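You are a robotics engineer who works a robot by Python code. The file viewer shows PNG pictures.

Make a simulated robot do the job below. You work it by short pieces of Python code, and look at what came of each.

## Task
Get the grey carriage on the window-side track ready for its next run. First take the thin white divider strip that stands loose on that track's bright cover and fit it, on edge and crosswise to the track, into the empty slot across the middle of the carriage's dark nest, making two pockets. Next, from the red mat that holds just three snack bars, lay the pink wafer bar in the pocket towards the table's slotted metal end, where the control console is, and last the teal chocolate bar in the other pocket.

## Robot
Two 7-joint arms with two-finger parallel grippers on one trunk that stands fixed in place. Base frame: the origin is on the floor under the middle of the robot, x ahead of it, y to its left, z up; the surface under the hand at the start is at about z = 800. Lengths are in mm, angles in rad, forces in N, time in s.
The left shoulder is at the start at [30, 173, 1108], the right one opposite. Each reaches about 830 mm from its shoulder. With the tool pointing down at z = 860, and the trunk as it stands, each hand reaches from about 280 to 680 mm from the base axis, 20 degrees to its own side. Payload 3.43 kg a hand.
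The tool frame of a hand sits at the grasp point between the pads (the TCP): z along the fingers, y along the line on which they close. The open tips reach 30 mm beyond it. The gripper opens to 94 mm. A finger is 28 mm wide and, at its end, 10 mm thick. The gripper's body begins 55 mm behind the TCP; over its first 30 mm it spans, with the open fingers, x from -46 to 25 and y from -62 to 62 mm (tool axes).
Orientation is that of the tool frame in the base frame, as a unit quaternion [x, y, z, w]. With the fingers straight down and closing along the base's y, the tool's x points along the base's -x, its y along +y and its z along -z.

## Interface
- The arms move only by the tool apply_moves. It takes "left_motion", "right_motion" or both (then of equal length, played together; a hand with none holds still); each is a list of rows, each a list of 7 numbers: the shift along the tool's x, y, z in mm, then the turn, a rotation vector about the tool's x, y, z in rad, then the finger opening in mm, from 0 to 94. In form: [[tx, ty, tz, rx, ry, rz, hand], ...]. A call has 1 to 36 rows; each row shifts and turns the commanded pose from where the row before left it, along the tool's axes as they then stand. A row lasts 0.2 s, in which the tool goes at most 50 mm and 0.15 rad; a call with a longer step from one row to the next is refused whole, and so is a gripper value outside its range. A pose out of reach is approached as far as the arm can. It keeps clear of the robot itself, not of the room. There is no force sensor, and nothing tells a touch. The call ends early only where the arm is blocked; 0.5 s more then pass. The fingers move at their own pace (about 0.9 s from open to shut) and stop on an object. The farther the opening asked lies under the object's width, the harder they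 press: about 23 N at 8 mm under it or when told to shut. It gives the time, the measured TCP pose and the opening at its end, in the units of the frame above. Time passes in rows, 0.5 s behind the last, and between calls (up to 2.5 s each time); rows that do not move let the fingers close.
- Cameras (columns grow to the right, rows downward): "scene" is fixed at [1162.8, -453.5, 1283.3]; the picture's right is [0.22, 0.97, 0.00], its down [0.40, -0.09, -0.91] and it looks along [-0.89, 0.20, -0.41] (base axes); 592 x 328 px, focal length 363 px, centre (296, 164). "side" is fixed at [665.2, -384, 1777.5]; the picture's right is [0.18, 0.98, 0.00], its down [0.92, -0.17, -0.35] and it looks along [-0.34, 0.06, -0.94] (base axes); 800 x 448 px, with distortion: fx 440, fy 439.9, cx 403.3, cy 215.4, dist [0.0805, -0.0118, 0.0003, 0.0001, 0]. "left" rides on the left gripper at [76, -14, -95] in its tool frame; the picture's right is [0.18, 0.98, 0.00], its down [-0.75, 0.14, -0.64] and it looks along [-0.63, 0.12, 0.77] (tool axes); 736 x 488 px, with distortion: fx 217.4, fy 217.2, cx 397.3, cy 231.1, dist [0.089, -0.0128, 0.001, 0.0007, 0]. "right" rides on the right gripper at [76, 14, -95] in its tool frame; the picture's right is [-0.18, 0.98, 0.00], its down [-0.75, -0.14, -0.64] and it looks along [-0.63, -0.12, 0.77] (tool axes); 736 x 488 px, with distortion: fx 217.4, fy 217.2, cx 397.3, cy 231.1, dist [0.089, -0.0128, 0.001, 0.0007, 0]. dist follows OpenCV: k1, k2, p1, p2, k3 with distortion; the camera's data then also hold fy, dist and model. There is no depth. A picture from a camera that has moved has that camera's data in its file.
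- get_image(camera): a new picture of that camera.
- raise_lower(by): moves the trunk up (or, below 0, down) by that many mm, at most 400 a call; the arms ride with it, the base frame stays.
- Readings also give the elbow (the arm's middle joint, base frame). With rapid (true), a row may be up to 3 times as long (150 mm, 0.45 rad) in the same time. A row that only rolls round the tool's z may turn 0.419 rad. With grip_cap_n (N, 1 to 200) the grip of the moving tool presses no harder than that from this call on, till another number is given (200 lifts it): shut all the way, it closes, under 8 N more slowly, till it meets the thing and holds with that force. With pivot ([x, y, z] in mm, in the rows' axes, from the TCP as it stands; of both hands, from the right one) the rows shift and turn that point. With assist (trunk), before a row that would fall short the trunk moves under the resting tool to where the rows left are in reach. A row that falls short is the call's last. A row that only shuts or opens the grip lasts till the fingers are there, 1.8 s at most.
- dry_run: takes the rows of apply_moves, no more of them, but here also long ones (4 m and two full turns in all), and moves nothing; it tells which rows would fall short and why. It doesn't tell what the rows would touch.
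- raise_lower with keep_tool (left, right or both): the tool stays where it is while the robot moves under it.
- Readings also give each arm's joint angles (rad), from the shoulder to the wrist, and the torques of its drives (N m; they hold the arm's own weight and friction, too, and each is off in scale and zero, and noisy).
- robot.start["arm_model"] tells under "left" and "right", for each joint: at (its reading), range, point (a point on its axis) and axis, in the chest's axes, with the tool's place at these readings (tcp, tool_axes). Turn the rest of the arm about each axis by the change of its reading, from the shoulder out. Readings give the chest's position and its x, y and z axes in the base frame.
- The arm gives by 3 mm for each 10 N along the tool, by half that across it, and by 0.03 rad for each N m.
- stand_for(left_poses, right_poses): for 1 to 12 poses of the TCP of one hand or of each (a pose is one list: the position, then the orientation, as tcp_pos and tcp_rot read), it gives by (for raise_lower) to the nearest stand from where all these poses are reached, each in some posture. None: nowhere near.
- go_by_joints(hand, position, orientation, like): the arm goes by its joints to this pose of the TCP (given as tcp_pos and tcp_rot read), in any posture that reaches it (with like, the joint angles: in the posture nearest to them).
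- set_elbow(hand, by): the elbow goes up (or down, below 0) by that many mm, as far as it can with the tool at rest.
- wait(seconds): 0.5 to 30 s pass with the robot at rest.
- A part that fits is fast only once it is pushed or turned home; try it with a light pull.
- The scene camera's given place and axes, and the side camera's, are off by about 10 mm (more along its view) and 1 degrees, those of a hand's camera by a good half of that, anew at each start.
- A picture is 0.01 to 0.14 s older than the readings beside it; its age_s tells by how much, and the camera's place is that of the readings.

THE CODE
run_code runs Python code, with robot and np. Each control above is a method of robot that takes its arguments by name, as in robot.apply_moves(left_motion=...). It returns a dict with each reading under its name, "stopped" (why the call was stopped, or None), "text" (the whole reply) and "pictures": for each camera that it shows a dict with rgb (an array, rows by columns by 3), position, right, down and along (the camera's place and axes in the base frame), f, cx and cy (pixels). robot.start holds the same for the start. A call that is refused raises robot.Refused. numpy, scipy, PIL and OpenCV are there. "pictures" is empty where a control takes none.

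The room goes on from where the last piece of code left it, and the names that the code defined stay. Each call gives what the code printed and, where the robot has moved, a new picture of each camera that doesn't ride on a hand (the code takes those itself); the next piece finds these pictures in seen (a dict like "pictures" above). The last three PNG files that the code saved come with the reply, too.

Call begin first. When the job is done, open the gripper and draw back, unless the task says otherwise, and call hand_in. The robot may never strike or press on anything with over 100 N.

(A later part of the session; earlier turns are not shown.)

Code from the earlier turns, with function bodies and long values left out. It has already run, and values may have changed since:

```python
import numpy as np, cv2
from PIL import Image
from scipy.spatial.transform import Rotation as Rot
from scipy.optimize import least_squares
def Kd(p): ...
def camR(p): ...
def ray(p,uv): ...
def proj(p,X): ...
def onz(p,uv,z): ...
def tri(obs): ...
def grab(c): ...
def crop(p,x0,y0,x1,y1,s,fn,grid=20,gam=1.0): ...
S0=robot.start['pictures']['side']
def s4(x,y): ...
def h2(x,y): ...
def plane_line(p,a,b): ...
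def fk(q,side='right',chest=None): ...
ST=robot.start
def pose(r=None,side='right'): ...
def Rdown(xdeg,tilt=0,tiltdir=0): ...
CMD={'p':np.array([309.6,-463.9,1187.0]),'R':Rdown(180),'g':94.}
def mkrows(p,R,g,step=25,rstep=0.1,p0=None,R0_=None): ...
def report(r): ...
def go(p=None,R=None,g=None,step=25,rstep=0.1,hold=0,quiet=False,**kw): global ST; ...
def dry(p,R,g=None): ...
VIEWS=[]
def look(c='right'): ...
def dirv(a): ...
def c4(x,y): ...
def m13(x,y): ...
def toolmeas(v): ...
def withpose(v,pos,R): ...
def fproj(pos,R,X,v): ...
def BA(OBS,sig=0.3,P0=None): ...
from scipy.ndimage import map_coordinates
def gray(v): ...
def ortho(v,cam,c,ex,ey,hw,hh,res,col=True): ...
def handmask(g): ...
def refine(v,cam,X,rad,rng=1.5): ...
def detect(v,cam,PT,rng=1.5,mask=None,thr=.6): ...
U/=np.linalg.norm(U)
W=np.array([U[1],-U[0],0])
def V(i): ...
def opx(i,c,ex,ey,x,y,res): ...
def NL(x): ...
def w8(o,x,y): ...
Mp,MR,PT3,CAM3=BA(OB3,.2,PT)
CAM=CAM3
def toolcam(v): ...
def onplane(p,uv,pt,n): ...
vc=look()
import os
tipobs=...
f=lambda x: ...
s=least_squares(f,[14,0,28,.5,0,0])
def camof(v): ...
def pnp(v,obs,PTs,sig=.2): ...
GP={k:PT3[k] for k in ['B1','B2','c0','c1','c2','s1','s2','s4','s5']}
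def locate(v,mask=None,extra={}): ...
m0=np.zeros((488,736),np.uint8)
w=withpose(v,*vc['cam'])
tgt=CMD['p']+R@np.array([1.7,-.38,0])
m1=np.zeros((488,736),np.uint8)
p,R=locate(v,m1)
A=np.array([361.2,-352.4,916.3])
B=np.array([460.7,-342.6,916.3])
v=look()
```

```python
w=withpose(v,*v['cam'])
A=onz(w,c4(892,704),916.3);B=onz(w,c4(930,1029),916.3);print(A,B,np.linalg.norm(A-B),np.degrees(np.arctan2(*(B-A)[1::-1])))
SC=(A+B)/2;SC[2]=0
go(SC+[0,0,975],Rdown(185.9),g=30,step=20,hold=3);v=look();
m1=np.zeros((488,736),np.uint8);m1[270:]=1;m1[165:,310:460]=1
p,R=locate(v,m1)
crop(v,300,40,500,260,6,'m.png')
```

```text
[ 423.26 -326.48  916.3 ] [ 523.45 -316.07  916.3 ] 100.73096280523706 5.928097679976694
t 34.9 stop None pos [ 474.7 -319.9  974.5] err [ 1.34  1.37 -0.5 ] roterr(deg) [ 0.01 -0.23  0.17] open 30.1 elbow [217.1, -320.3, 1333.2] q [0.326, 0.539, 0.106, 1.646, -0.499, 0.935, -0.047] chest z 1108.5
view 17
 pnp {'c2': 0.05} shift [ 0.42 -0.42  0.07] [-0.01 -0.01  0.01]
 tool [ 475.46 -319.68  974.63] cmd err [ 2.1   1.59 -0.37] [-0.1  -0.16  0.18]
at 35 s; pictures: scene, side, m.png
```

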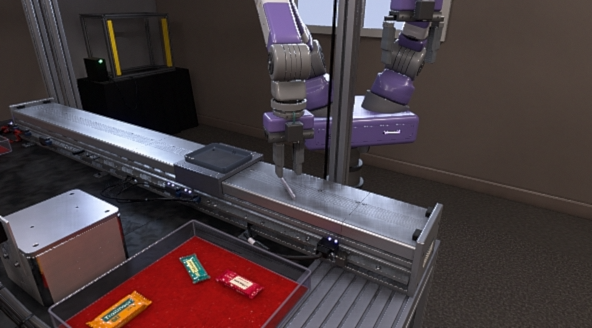

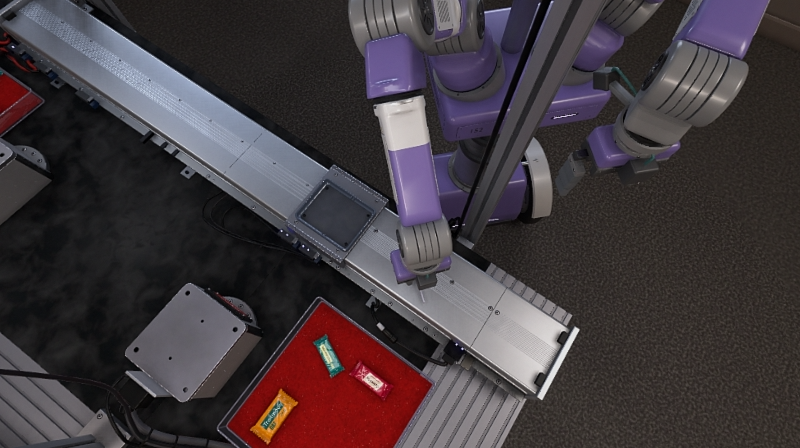

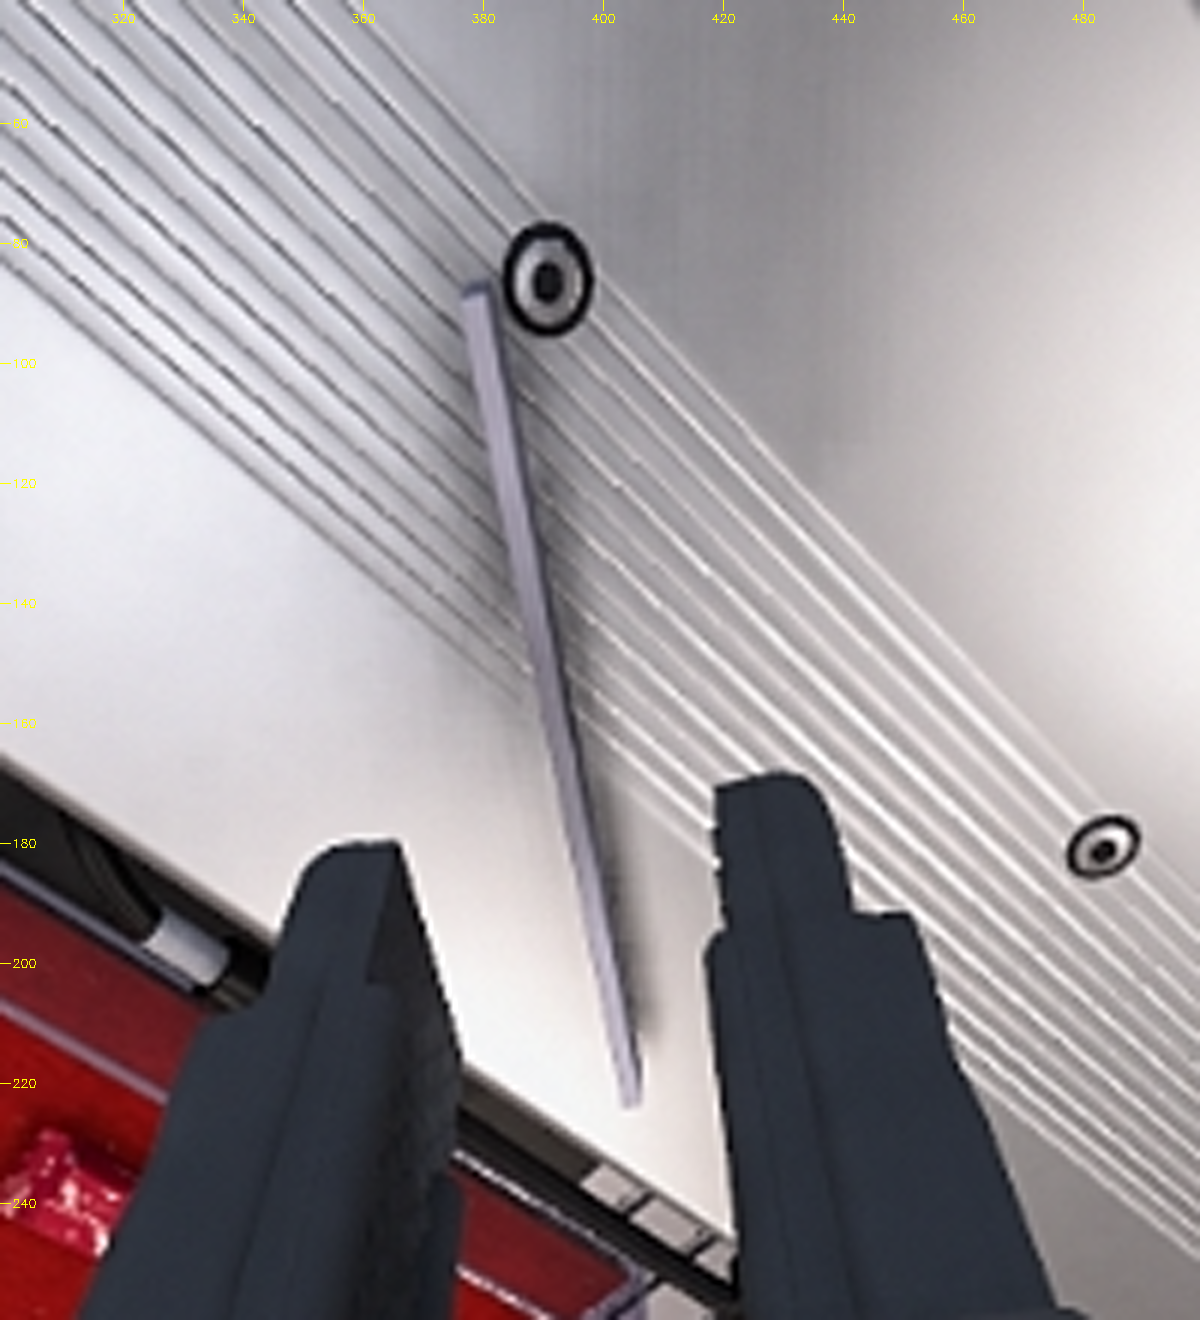

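```python
def c6(x,y): return (300+(x+.5)/6-.5,40+(y+.5)/6-.5)
w=withpose(v,*v['cam'])
A=onz(w,c6(474,294),916.3);B=onz(w,c6(630,1106),916.3);print(A,B,R.T@(A-p),R.T@(B-p))
d=R.T@((A+B)/2-p);d[2]=0
tgt=CMD['p']+R@(d*[.5,1,0]);tgt[2]=947
go(tgt,g=20,step=8,hold=3);v=look()
p,R=locate(v,m1)
crop(v,300,40,500,280,6,'m.png')
print(R.T@(A-p),R.T@(B-p),fproj(*v['cam'],np.array([A,B]),v))
```

```text
[ 423.25 -325.9   916.3 ] [ 523.22 -316.46  916.3 ] [52.72 -0.54 58.19] [-47.68  -1.73  58.46]
t 36.4 stop None pos [ 472.3 -323.6  947.2] err [ 0.08 -1.06  0.2 ] roterr(deg) [ 0.01 -0.23  0.17] open 20.2 elbow [223.8, -321.1, 1321.1] q [0.339, 0.576, 0.089, 1.672, -0.517, 0.866, -0.04] chest z 1108.5
view 18
 pnp {'c2': 0.02} shift [ 0.13 -0.21  0.03] [-0. -0.  0.]
 tool [ 472.26 -322.4   947.8 ] cmd err [0.03 0.13 0.8 ] [-0.04 -0.15  0.18]
[49.18  1.74 31.37] [-51.23   0.55  31.62] [[381.22 105.49]
 [408.86 247.71]]
at 36 s; pictures: scene, side, m.png
```

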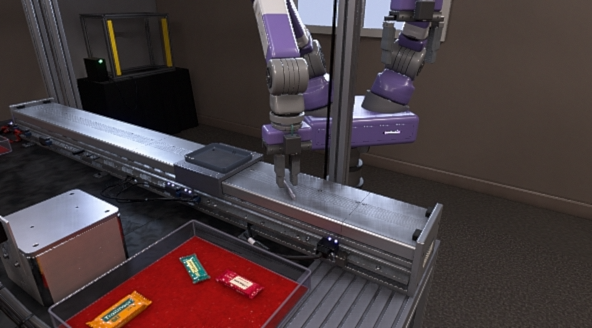

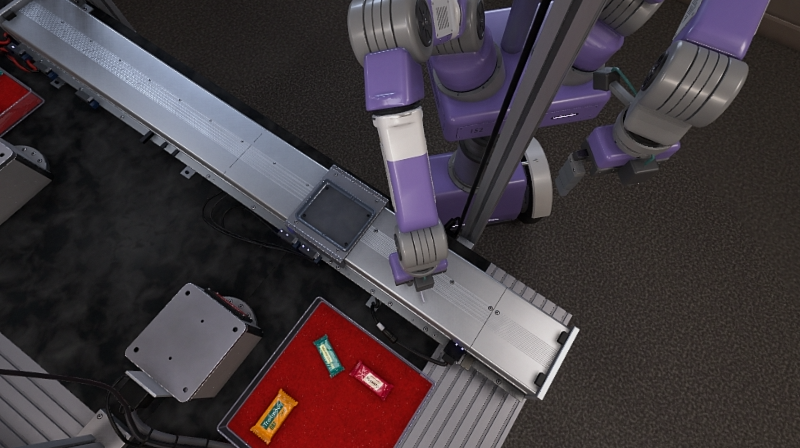

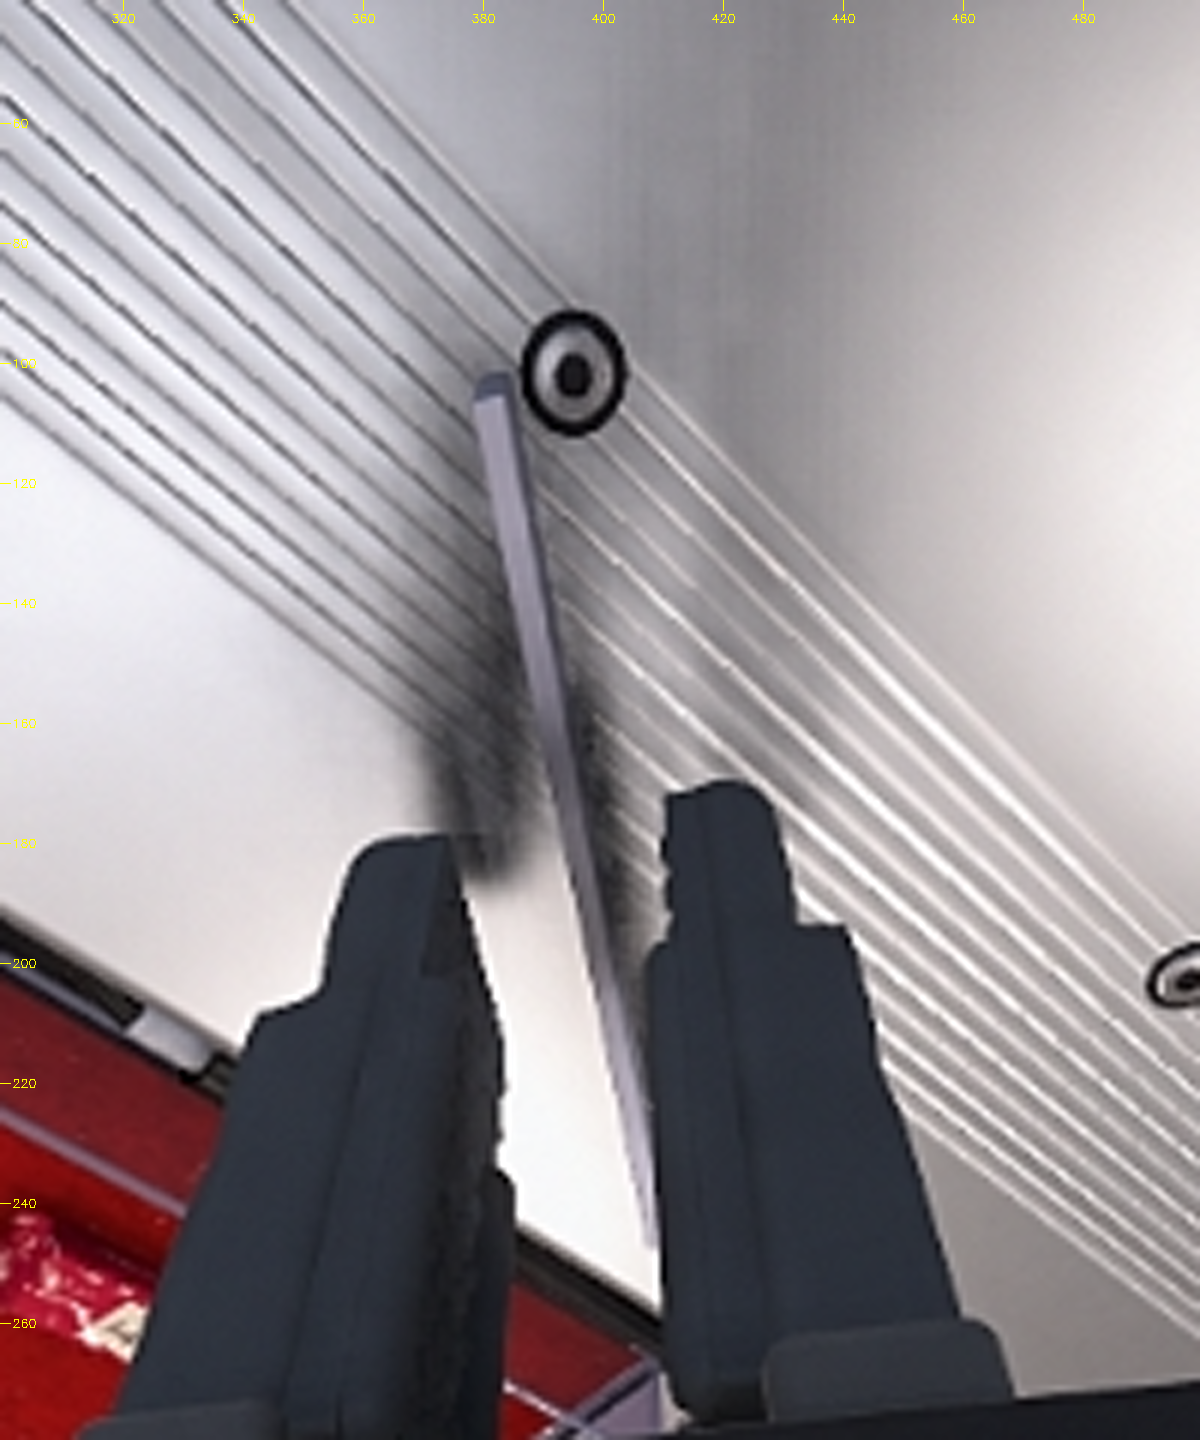

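```python
tgt=CMD['p']+R@np.array([-.6,.7,0]);tgt[2]=937
go(tgt,g=12,step=4,hold=3);v=look()
p,R=locate(v,m1)
crop(v,330,60,470,240,8,'m.png')
print(R.T@(A-p),R.T@(B-p),fproj(*v['cam'],np.array([A,B]),v))
```

```text
t 37.9 stop None pos [ 472.1 -320.6  935.8] err [-0.65  1.18 -1.2 ] roterr(deg) [ 0.01 -0.23  0.17] open 12.3 elbow [229.3, -320.9, 1317.2] q [0.339, 0.597, 0.08, 1.679, -0.525, 0.84, -0.03] chest z 1108.5
view 19
 pnp {'c2': 0.06} shift [ 0.87 -0.61  0.15] [-0.01 -0.01  0.01]
 tool [ 472.73 -320.72  936.03] cmd err [-0.02  1.05 -0.97] [-0.07 -0.19  0.18]
[49.81  0.12 19.57] [-50.6   -1.07  19.9 ] [[375.92 110.46]
 [407.2  258.3 ]]
at 38 s; pictures: scene, side, m.png
```

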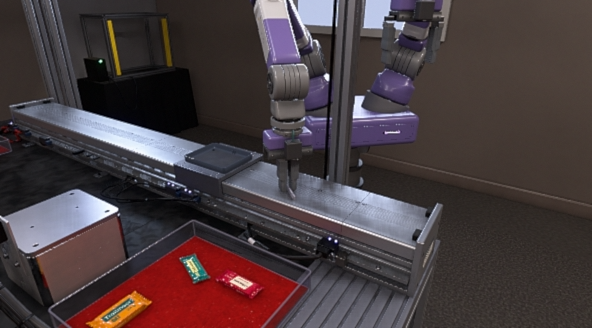

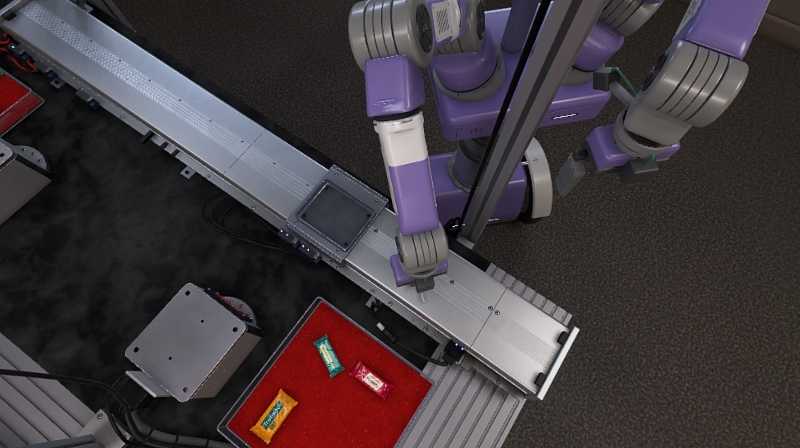

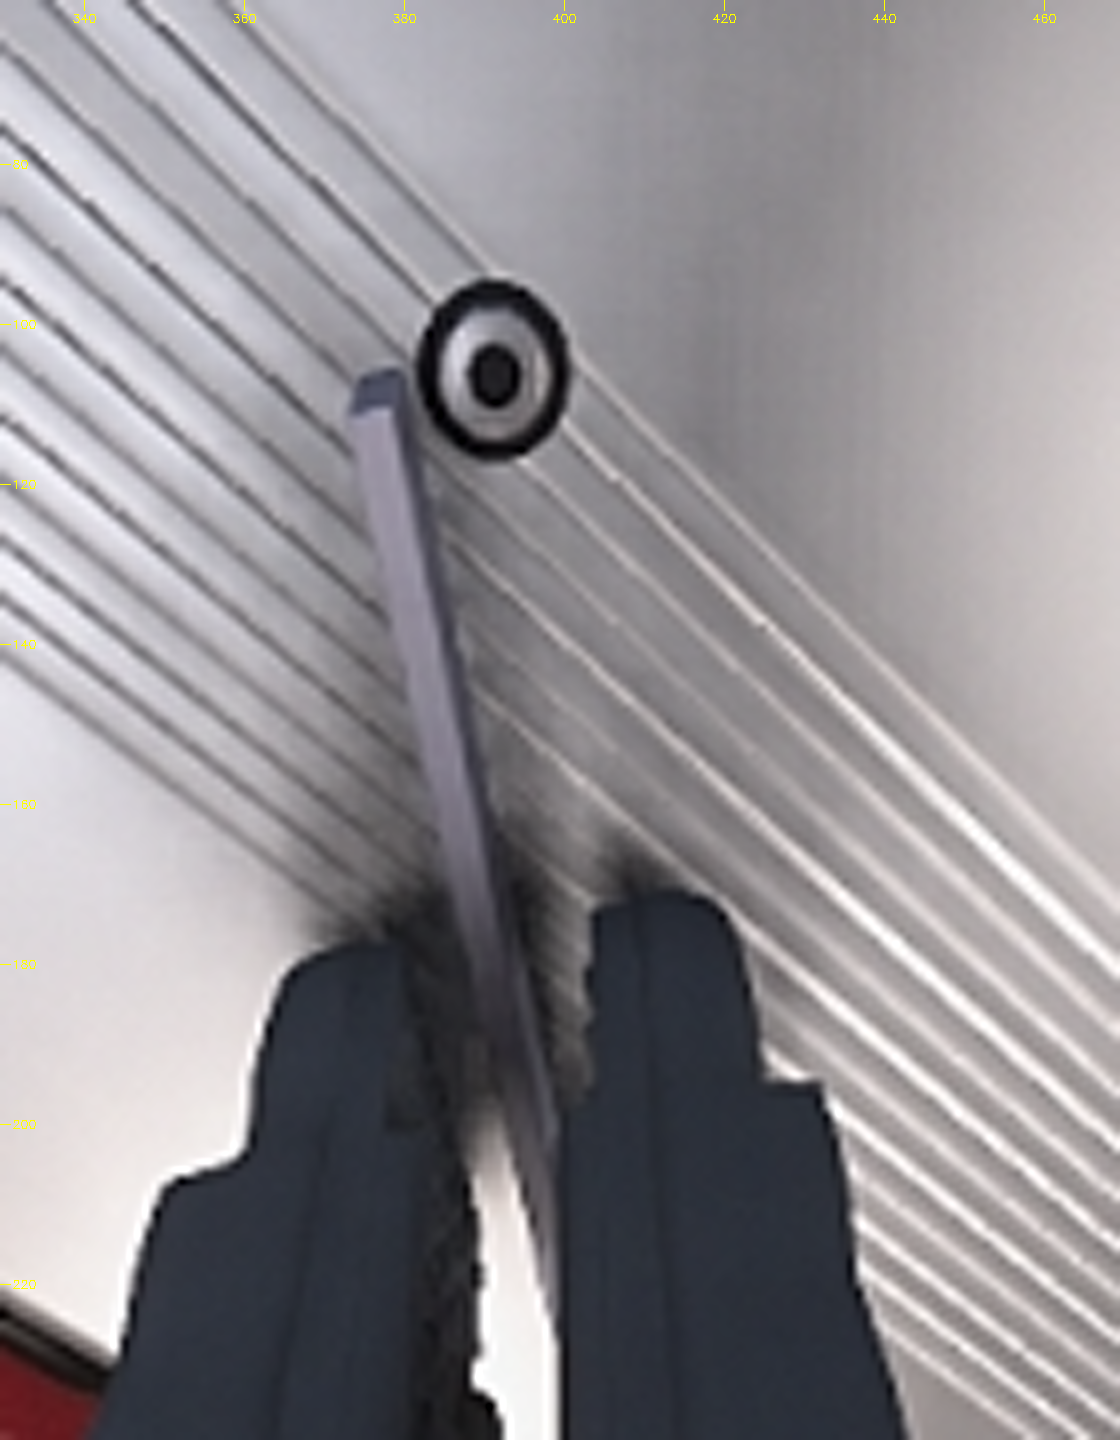

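```python
go(g=6,hold=1);go(g=0,hold=4);vg=look()
p,R=locate(vg,m1)
crop(vg,340,70,440,210,8,'a.png')
go(CMD['p']+[0,0,25],step=5,hold=2);vl=look();locate(vl,m1)
crop(vl,340,70,440,210,8,'b.png')
def join(*fs):
    Image.fromarray(np.hstack([np.array(Image.open(f)) for f in fs])).save('m.png')
    for f in fs: os.remove(f)
join('a.png','b.png')
```

```text
t 38.7 stop None pos [ 472.  -320.8  935.8] err [-0.75  0.98 -1.2 ] roterr(deg) [ 0.01 -0.11  0.17] open 6.6 elbow [229.3, -320.9, 1317.2] q [0.339, 0.597, 0.08, 1.677, -0.525, 0.84, -0.03] chest z 1108.5
t 40.1 stop None pos [ 472.  -320.8  935.8] err [-0.75  0.98 -1.2 ] roterr(deg) [ 0.01 -0.23  0.17] open 2.0 elbow [229.3, -320.9, 1317.2] q [0.339, 0.597, 0.08, 1.679, -0.525, 0.84, -0.03] chest z 1108.5
view 20
 pnp {'c2': 0.06} shift [ 0.74 -0.8   0.14] [-0.01 -0.01  0.02]
 tool [ 472.56 -321.04  936.02] cmd err [-0.18  0.73 -0.98] [-0.06 -0.19  0.18]
t 41.6 stop None pos [ 471.9 -322.5  963.3] err [-0.85 -0.72  1.3 ] roterr(deg) [ 0.01 -0.23  0.17] open 2.0 elbow [220.1, -320.8, 1327.1] q [0.332, 0.552, 0.093, 1.662, -0.504, 0.901, -0.049] chest z 1108.5
view 21
 pnp {'c2': 0.04} shift [0.61 0.11 0.08] [ 0.   -0.01 -0.  ]
 tool [ 472.89 -321.94  963.12] cmd err [ 0.14 -0.17  1.12] [-0.04 -0.17  0.21]
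at 42 s; pictures: scene, side, m.png
```

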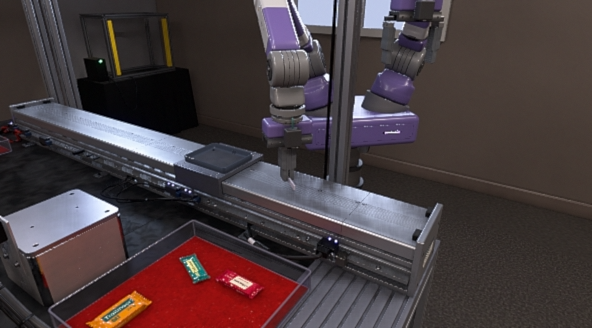

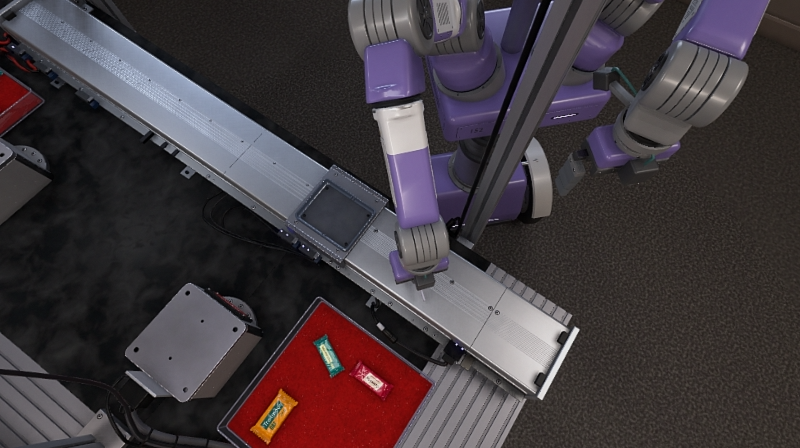

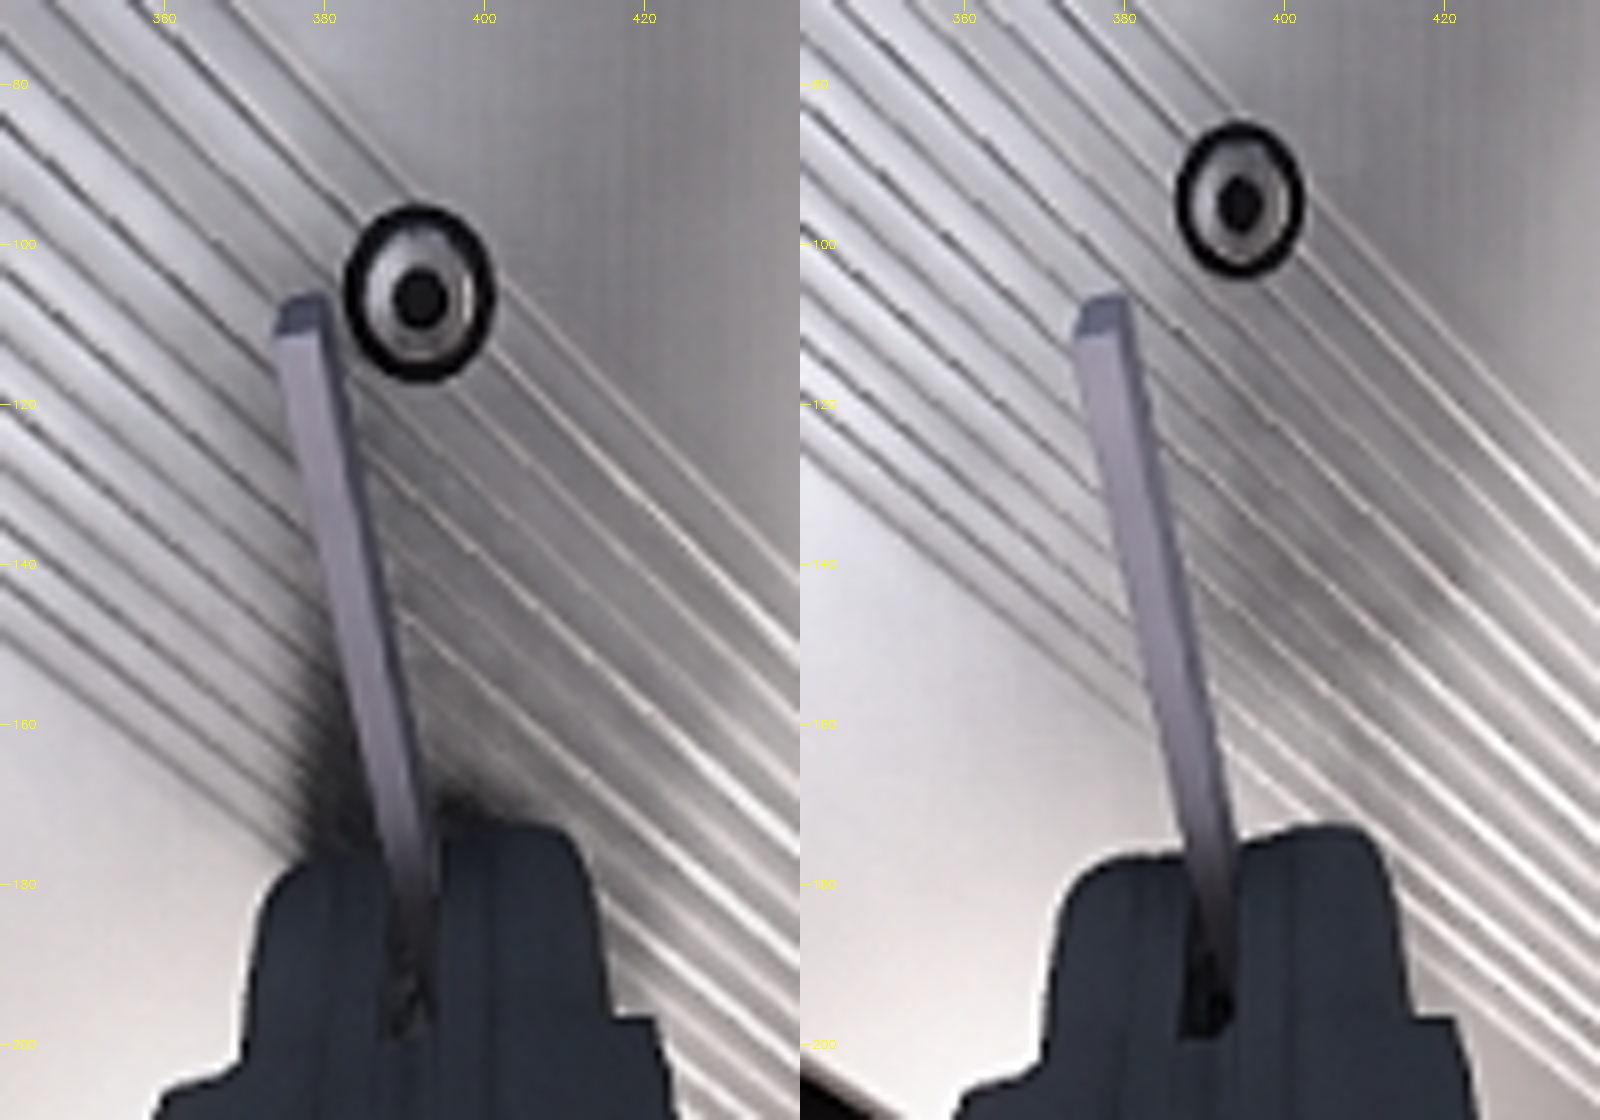

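```python
go(CMD['p']*[1,1,0]+[0,0,995],step=12,quiet=True)
SL=np.array([317.89,-458.92,0]);SYAW=134.82
go(SL+[0,0,995],Rdown(SYAW),step=18,rstep=.08,quiet=True)
go(SL+[0,0,980],step=6,hold=3);v=look()
m2=np.zeros((488,736),np.uint8);m2[270:]=1;m2[168:,335:440]=1
p,R=locate(v,m2)
crop(v,220,20,560,280,4.5,'m.png',gam=.8)
```

```text
t 46.9 stop None pos [ 318.4 -458.4  979.2] err [ 0.51  0.52 -0.8 ] roterr(deg) [ 0.06 -0.15 -0.21] open 2.0 elbow [122.4, -338.5, 1373.0] q [0.562, 0.237, -0.157, 1.925, -0.323, 0.773, 0.288] chest z 1108.5
view 22
 pnp {'B1': 0.1, 'c0': 0.19, 'c1': 0.08, 'c2': 0.02, 's1': 0.09, 's2': 0.07} shift [-0.12 -0.41 -0.21] [ 0.02 -0.01 -0.01]
 tool [ 318.81 -458.54  979.08] cmd err [ 0.92  0.38 -0.92] [ 0.07 -0.15 -0.17]
at 47 s; pictures: scene, side, m.png
```

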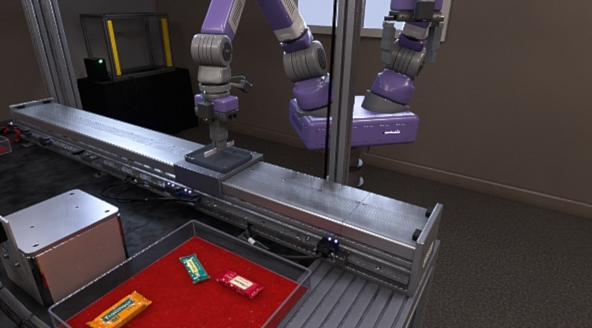

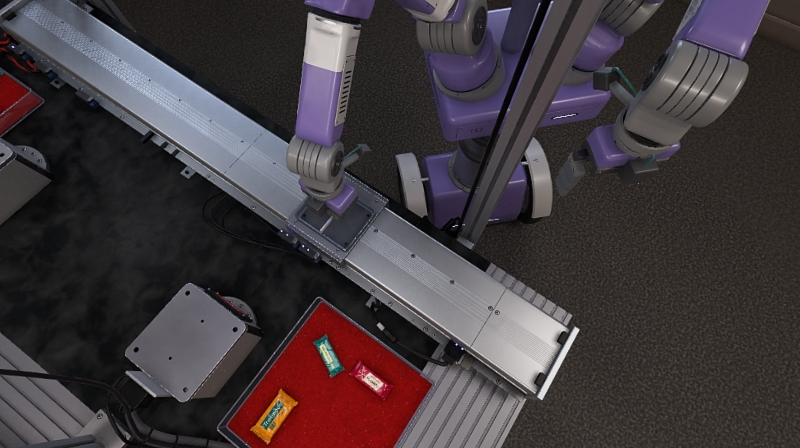

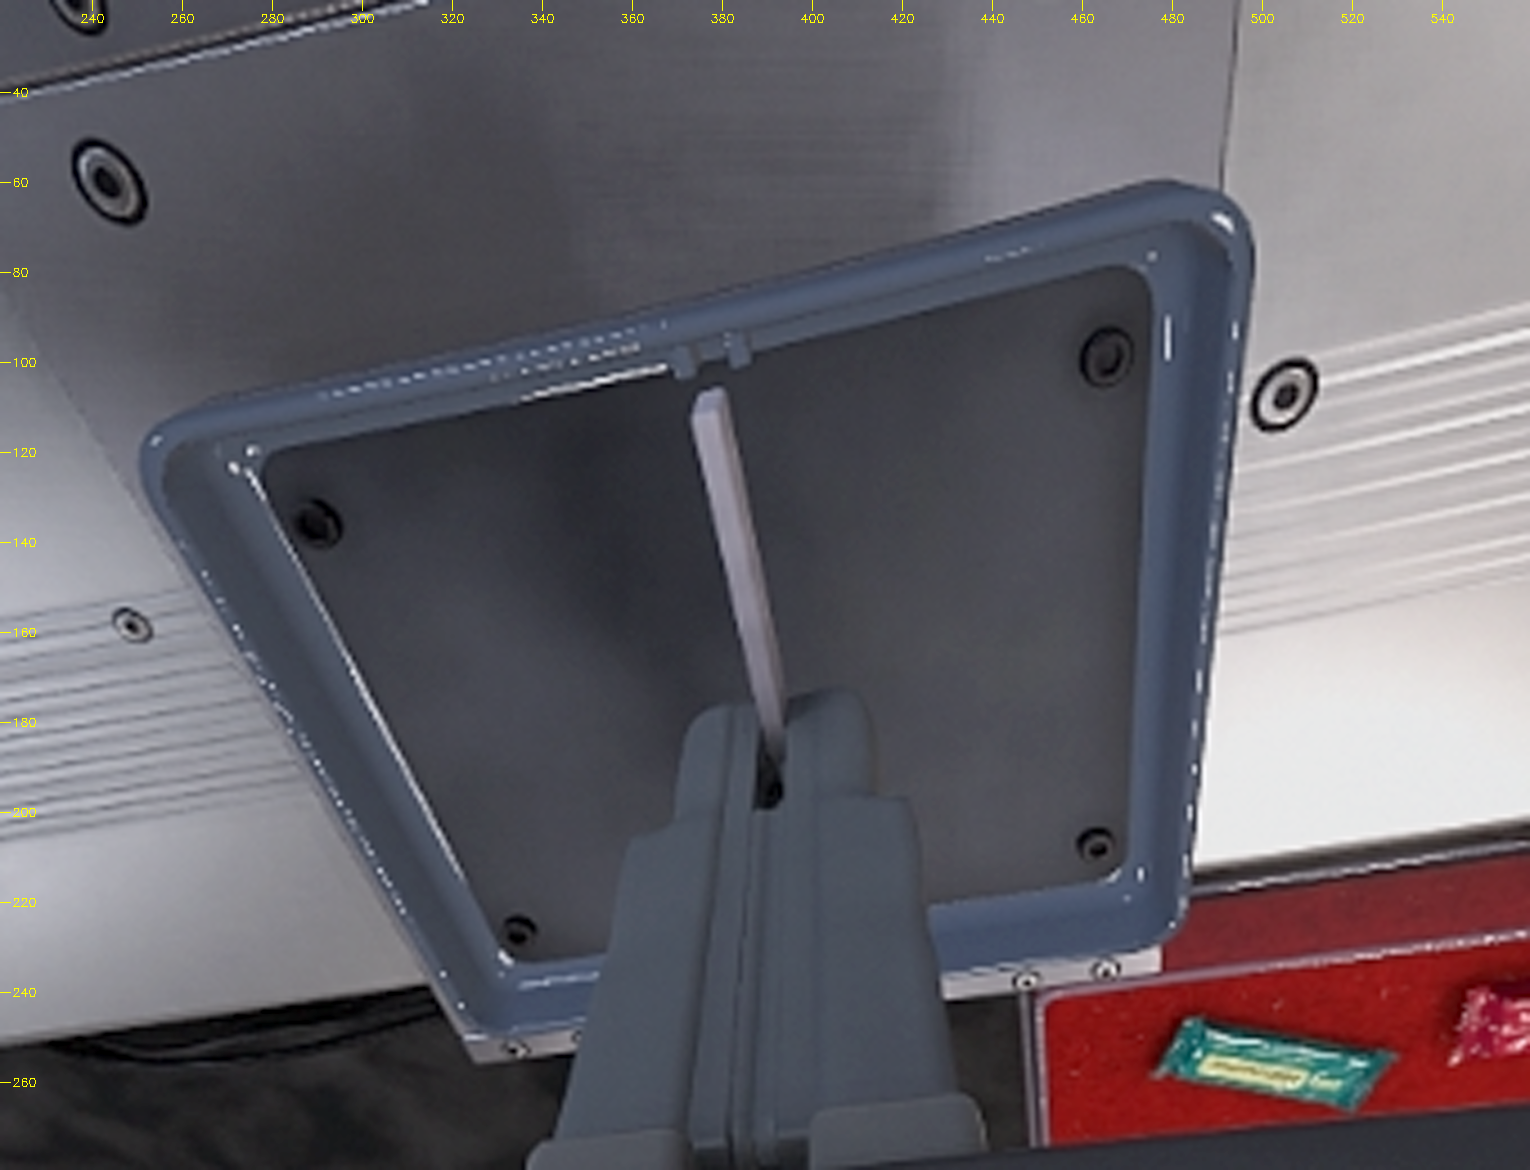

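```python
def edges(v,xs=np.arange(21,47,1.)):
    G=gray(v);out=[]
    for z,y0,sg in [(19.7,-1.5,1),(29.7,1.5,-1)]:
        E=[]
        for x in xs:
            ys=np.arange(y0-1.6,y0+1.6,.02);P=np.stack([np.full_like(ys,x),ys,np.full_like(ys,z)],1)
            I=np.mean([map_coordinates(G,fproj(Mp,MR,P+[dx,0,0],v).T[::-1],order=3) for dx in(-.4,0,.4)],0)
            g=np.gradient(I)*sg;g=np.clip(g-.4*g.max(),0,None);E.append((ys*g).sum()/g.sum())
        c=np.polyfit(xs,E,1);out.append(c);print('z',z,'y(50),y(0),y(-50)',np.polyval(c,[50,0,-50]),'deg',np.degrees(c[0]),'res',np.std(E-np.polyval(c,xs)))
    return out
e=edges(v)
xs=np.arange(46,54,.05);I=map_coordinates(gray(v),fproj(Mp,MR,np.stack([xs,0*xs+.3,0*xs+29.7],1),v).T[::-1],order=3);print('end',xs[np.argmin(np.gradient(I))])
RN=(PT3['rn0']+PT3['rn1'])/2;RF=(PT3['rf0']+PT3['rf1'])/2
print('slot in tool',R.T@(RN-p),R.T@(RF-p))
# ortho of walls to measure the inner length
ims=[]
for i,cam in [(4,CAM[4]),(7,CAM[7]),(8,CAM[8]),(6,CAM[6])]:
    print(i,NL(cam[0]))
    row=[]
    for c in (RN,RF):
        im=ortho(VIEWS[i],cam,c,U,W,10,10,.05);im=np.clip((im.astype(float)-30)*2.5,0,255).astype(np.uint8)
        for k in range(-10,11): cv2.line(im,(0,200+k*20),(12 if k%5 else 25,200+k*20),(255,255,0),1)
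        cv2.circle(im,(200,200),2,(255,0,0),-1);row.append(im)
    ims.append(np.vstack(row))
Image.fromarray(np.hstack(ims)).save('m.png');print(NL(RN),NL(RF))
```

```text
z 19.7 y(50),y(0),y(-50) [-1.34 -1.51 -1.67] deg 0.18849096615809627 res 0.04411223382758129
z 29.7 y(50),y(0),y(-50) [1.3  1.35 1.4 ] deg -0.06083961785485027 res 0.16168921695434488
end 49.5499999999998
slot in tool [49.87 -1.19 47.62] [-49.04  -0.9   48.09]
4 [  15.61  -42.91 1080.17]
7 [  48.71  -27.88 1083.1 ]
8 [  58.38   13.73 1078.55]
6 [ -53.22  -18.43 1079.3 ]
[  6.49 -49.23 931.4 ] [  5.77  49.68 931.02]
at 47 s; pictures: m.png
```

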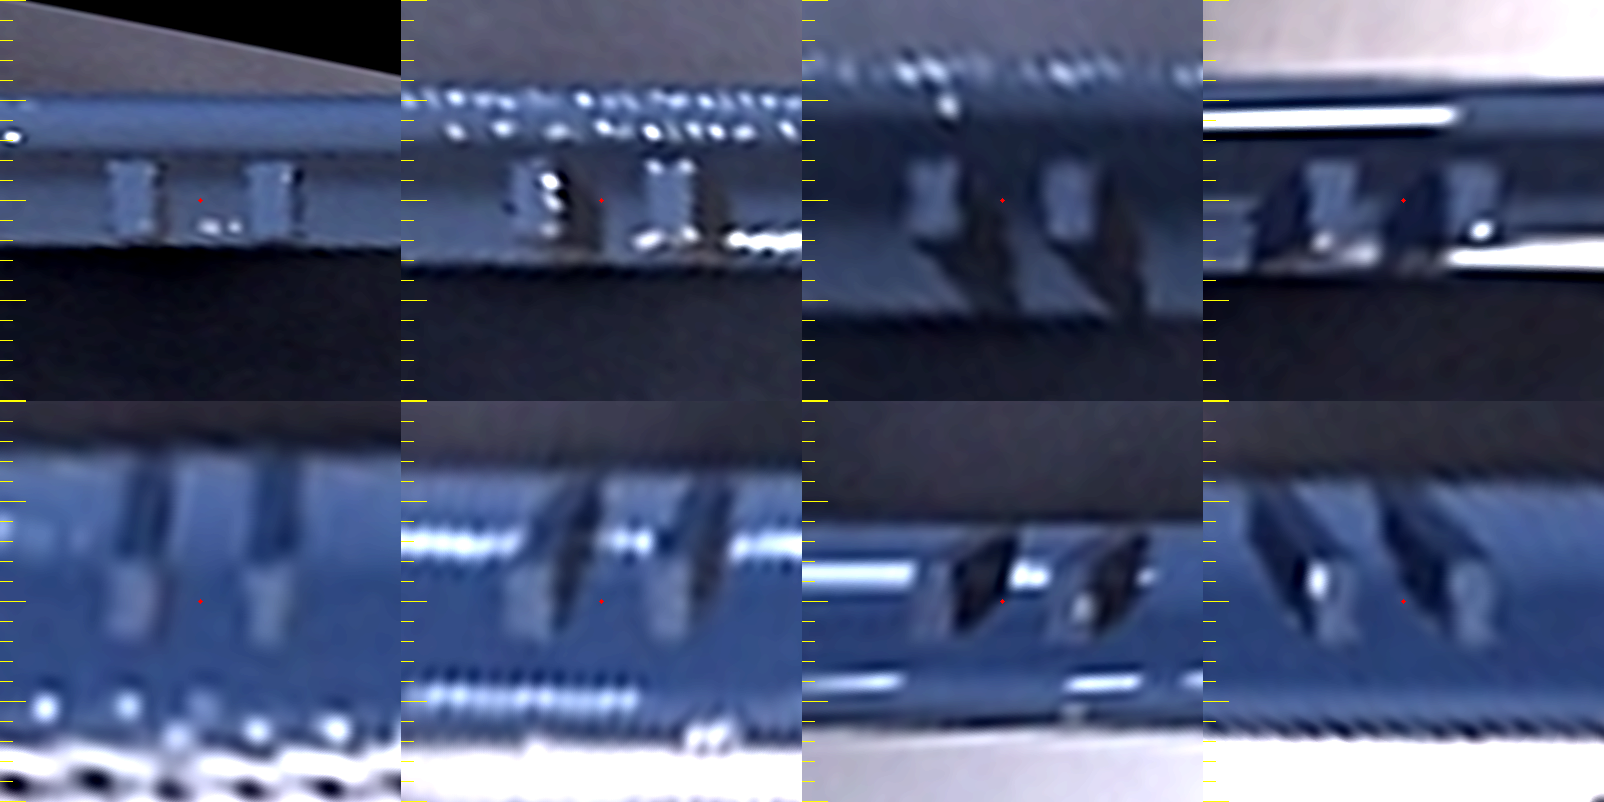

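```python
STRIP=np.array([[49.55,0.0,29.7],[-50.65,-0.15,30.0]])
def slotcheck(v,fn='m.png'):
    p,R=locate(v,m2)
    ends=p+STRIP@R.T; d=RN-RF;d[2]=0;d/=np.linalg.norm(d);n=np.array([-d[1],d[0],0]);c=(RN+RF)/2
    e=ends-c
    print(' strip ends: along',e@d,'across',e@n,'z',ends[:,2])
    off=(e@d).mean()*d+(e@n).mean()*n; yaw=np.degrees(((e@n)[0]-(e@n)[1])/100)
    print(' offset',off,'yaw',yaw)
    # direct look at near ribs
    ims=[]
    im=ortho(v,v['cam'],RN,-n,-d,12,9,.03);im=np.clip((im.astype(float)-30)*1.7,0,255).astype(np.uint8)
    cv2.circle(im,(400,300),3,(255,0,0),-1)
    for y in(-1.45,1.45):
        X=p+R@np.array([49.55,y,29.7]);cv2.circle(im,(int(400+((X-RN)@-n)/.03),int(300+((X-RN)@-d)/.03)),3,(0,255,0),-1)
    im2=cv2.resize(v['rgb'][70:220,320:450],None,fx=601/150,fy=601/150,interpolation=cv2.INTER_CUBIC)[:im.shape[0]]
    Image.fromarray(np.hstack([im[:im2.shape[0]],im2])).save(fn)
    return off,yaw
off,yaw=slotcheck(v)
Rn=Rot.from_rotvec([0,0,-np.radians(yaw)]).as_matrix()@CMD['R']
tgt=CMD['p']-off;tgt[2]=971
go(tgt,Rn,step=3,hold=3);v=look();off,yaw=slotcheck(v)
```

```text
pnp {'B1': 0.1, 'c0': 0.19, 'c1': 0.08, 'c2': 0.02, 's1': 0.09, 's2': 0.07} shift [-0.12 -0.41 -0.21] [ 0.02 -0.01 -0.01]
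 tool [ 318.81 -458.54  979.08] cmd err [ 0.92  0.38 -0.92] [ 0.07 -0.15 -0.17]
 strip ends: along [ 49.15 -51.05] across [-1.14 -0.7 ] z [949.33 949.12]
 offset [ 1.32 -0.03 -0.  ] yaw -0.2563873696717736
t 48.4 stop None pos [ 318.1 -460.1  970.3] err [ 1.53 -1.21 -0.7 ] roterr(deg) [ 0.06 -0.15  0.15] open 2.0 elbow [121.1, -340.8, 1371.4] q [0.569, 0.251, -0.161, 1.934, -0.325, 0.75, 0.278] chest z 1108.5
view 23
 pnp {'B1': 0.05, 'c0': 0.3, 'c1': 0.14, 'c2': 0.01, 's1': 0.13, 's2': 0.09} shift [0.13 0.6  0.27] [ 0.1  -0.02  0.02]
 tool [ 317.51 -458.58  971.06] cmd err [0.94 0.31 0.06] [ 0.13 -0.13  0.14]
 strip ends: along [ 50.05 -50.14] across [ 0.28 -0.26] z [941.36 941.07]
 offset [ 0.02 -0.04  0.  ] yaw 0.3038692838633168
at 48 s; pictures: scene, side, m.png
```

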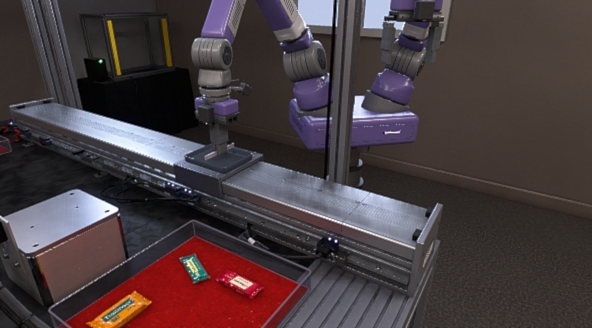

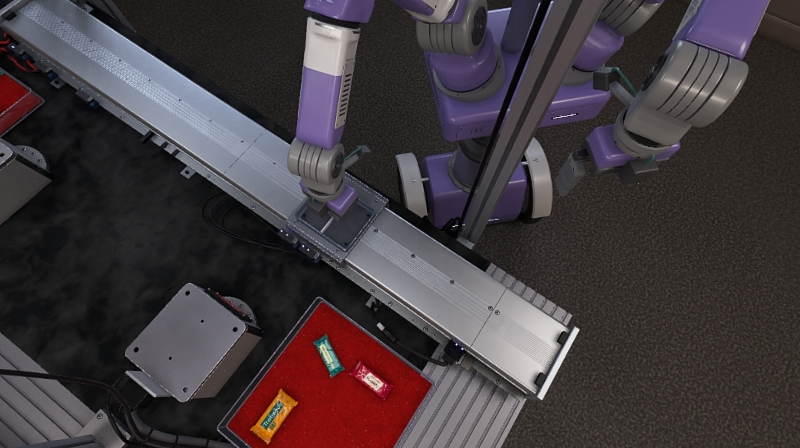

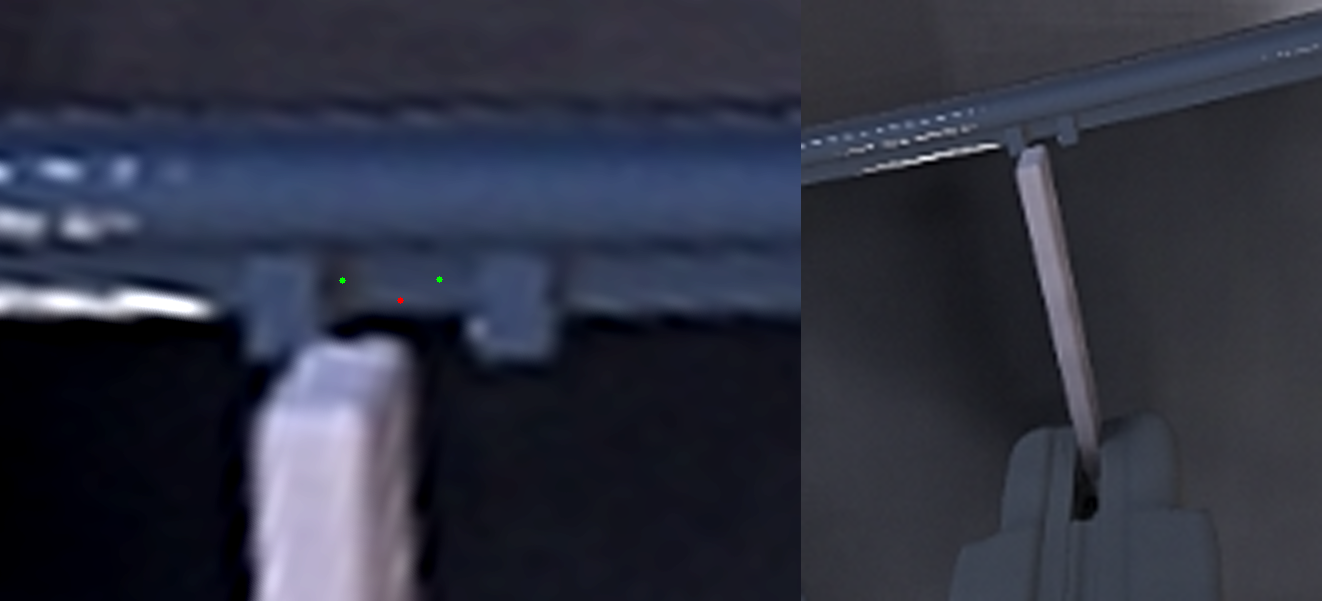

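```python
Rn=Rot.from_rotvec([0,0,-np.radians(.08)]).as_matrix()@CMD['R']
tgt=CMD['p'].copy();tgt[2]=963
go(tgt,Rn,step=2,hold=3);v=look();off,yaw=slotcheck(v);print(ST['right_joint torques'])
```

```text
t 49.9 stop None pos [ 317.8 -459.1  962.6] err [ 1.23 -0.21 -0.4 ] roterr(deg) [ 0.06 -0.15  0.23] open 2.0 elbow [128.2, -341.4, 1368.3] q [0.572, 0.267, -0.162, 1.939, -0.325, 0.728, 0.279] chest z 1108.5
view 24
 pnp {'B1': 0.03, 'c0': 0.26, 'c1': 0.07, 's1': 0.13, 's2': 0.01} shift [-0.17 -0.28  0.18] [ 0.06 -0.    0.  ]
 tool [ 317.5  -458.38  963.19] cmd err [0.94 0.52 0.19] [ 0.11 -0.16  0.19]
 strip ends: along [ 50.19 -50.01] across [ 0.11 -0.38] z [933.46 933.22]
 offset [0.03 0.16 0.  ] yaw 0.28182018706409445
[-3.74, -10.91, 1.48, -5.09, 0.07, 0.17, -0.07]
at 50 s; pictures: scene, side, m.png
```

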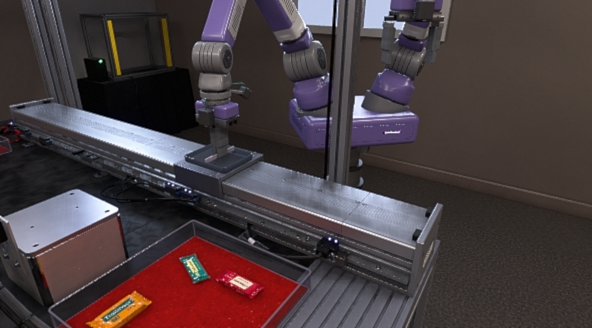

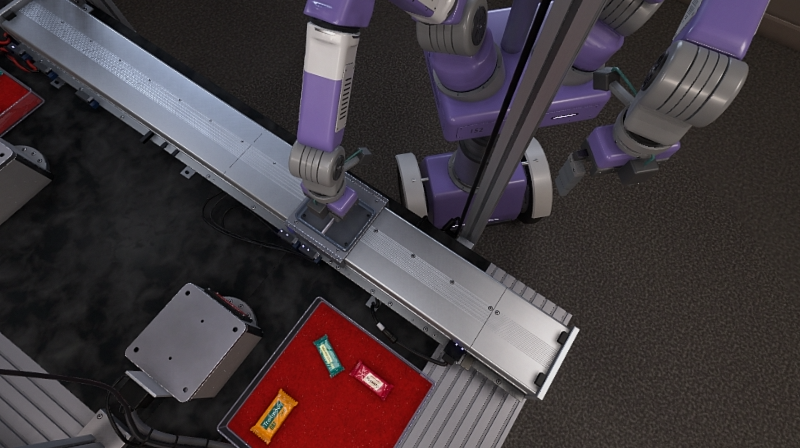

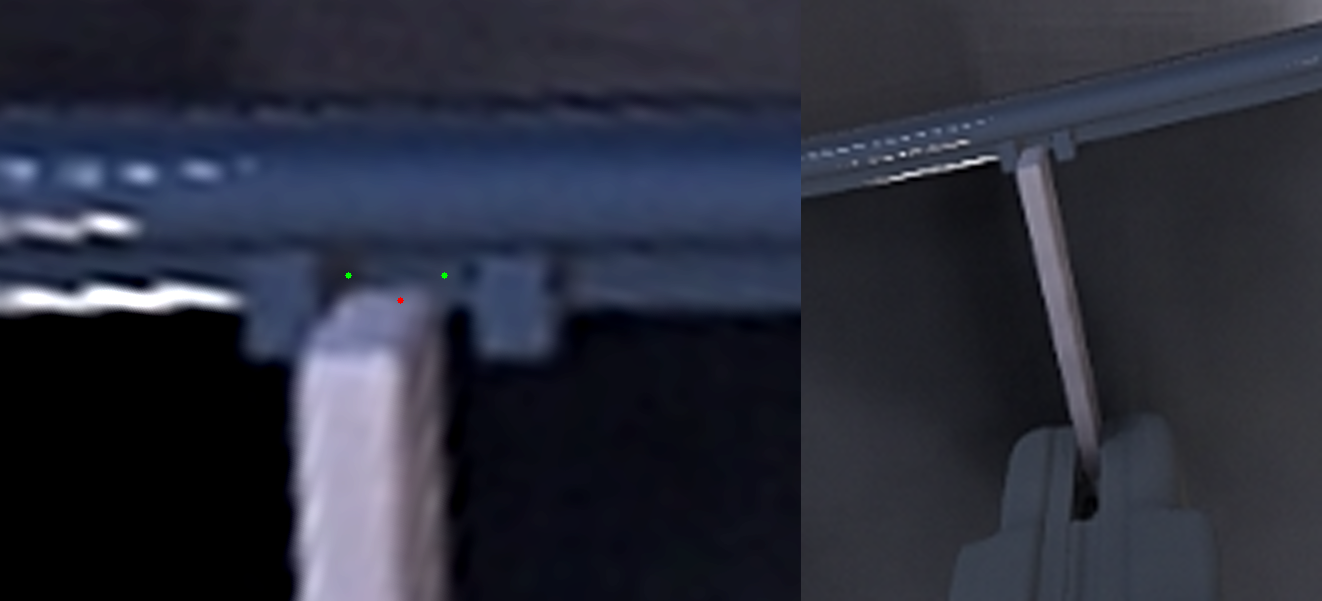

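```python
Rn=Rot.from_rotvec([0,0,-np.radians(.08)]).as_matrix()@CMD['R']
tgt=CMD['p'].copy();tgt[2]=957
go(tgt,Rn,step=1.2,hold=3);v=look();off,yaw=slotcheck(v);print(ST['right_joint torques'])
def endx(v):
    xs=np.arange(46,54,.05);I=map_coordinates(gray(v),fproj(Mp,MR,np.stack([xs,0*xs+.3,0*xs+29.7],1),v).T[::-1],order=3);print('end',xs[np.argmin(np.gradient(I))])
e=edges(v,np.arange(21,44,1.));endx(v)
```

```text
t 51.6 stop None pos [ 315.8 -458.6  957. ] err [-0.77  0.29  0.  ] roterr(deg) [ 0.06 -0.15  0.16] open 2.0 elbow [128.8, -345.8, 1366.8] q [0.578, 0.279, -0.166, 1.946, -0.325, 0.709, 0.278] chest z 1108.5
view 25
 pnp {'B1': 0.1, 'c0': 0.16, 'c1': 0.04, 's1': 0.13, 's2': 0.1} shift [ 0.   -0.21 -0.11] [ 0.04 -0.01 -0.  ]
 tool [ 316.31 -458.38  956.73] cmd err [-0.26  0.51 -0.27] [ 0.16 -0.17  0.2 ]
 strip ends: along [ 51.04 -49.16] across [0.87 0.51] z [927.02 926.73]
 offset [-1.16  0.18  0.  ] yaw 0.20775449423648693
[-3.24, -10.97, 1.13, -4.9, -0.12, 0.13, -0.07]
z 19.7 y(50),y(0),y(-50) [-1.3  -1.54 -1.78] deg 0.27325552934743236 res 0.03555603386691688
z 29.7 y(50),y(0),y(-50) [0.79 1.23 1.66] deg -0.4963367138416576 res 0.1559547249939398
end 47.649999999999906
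at 52 s; pictures: scene, side, m.png
```

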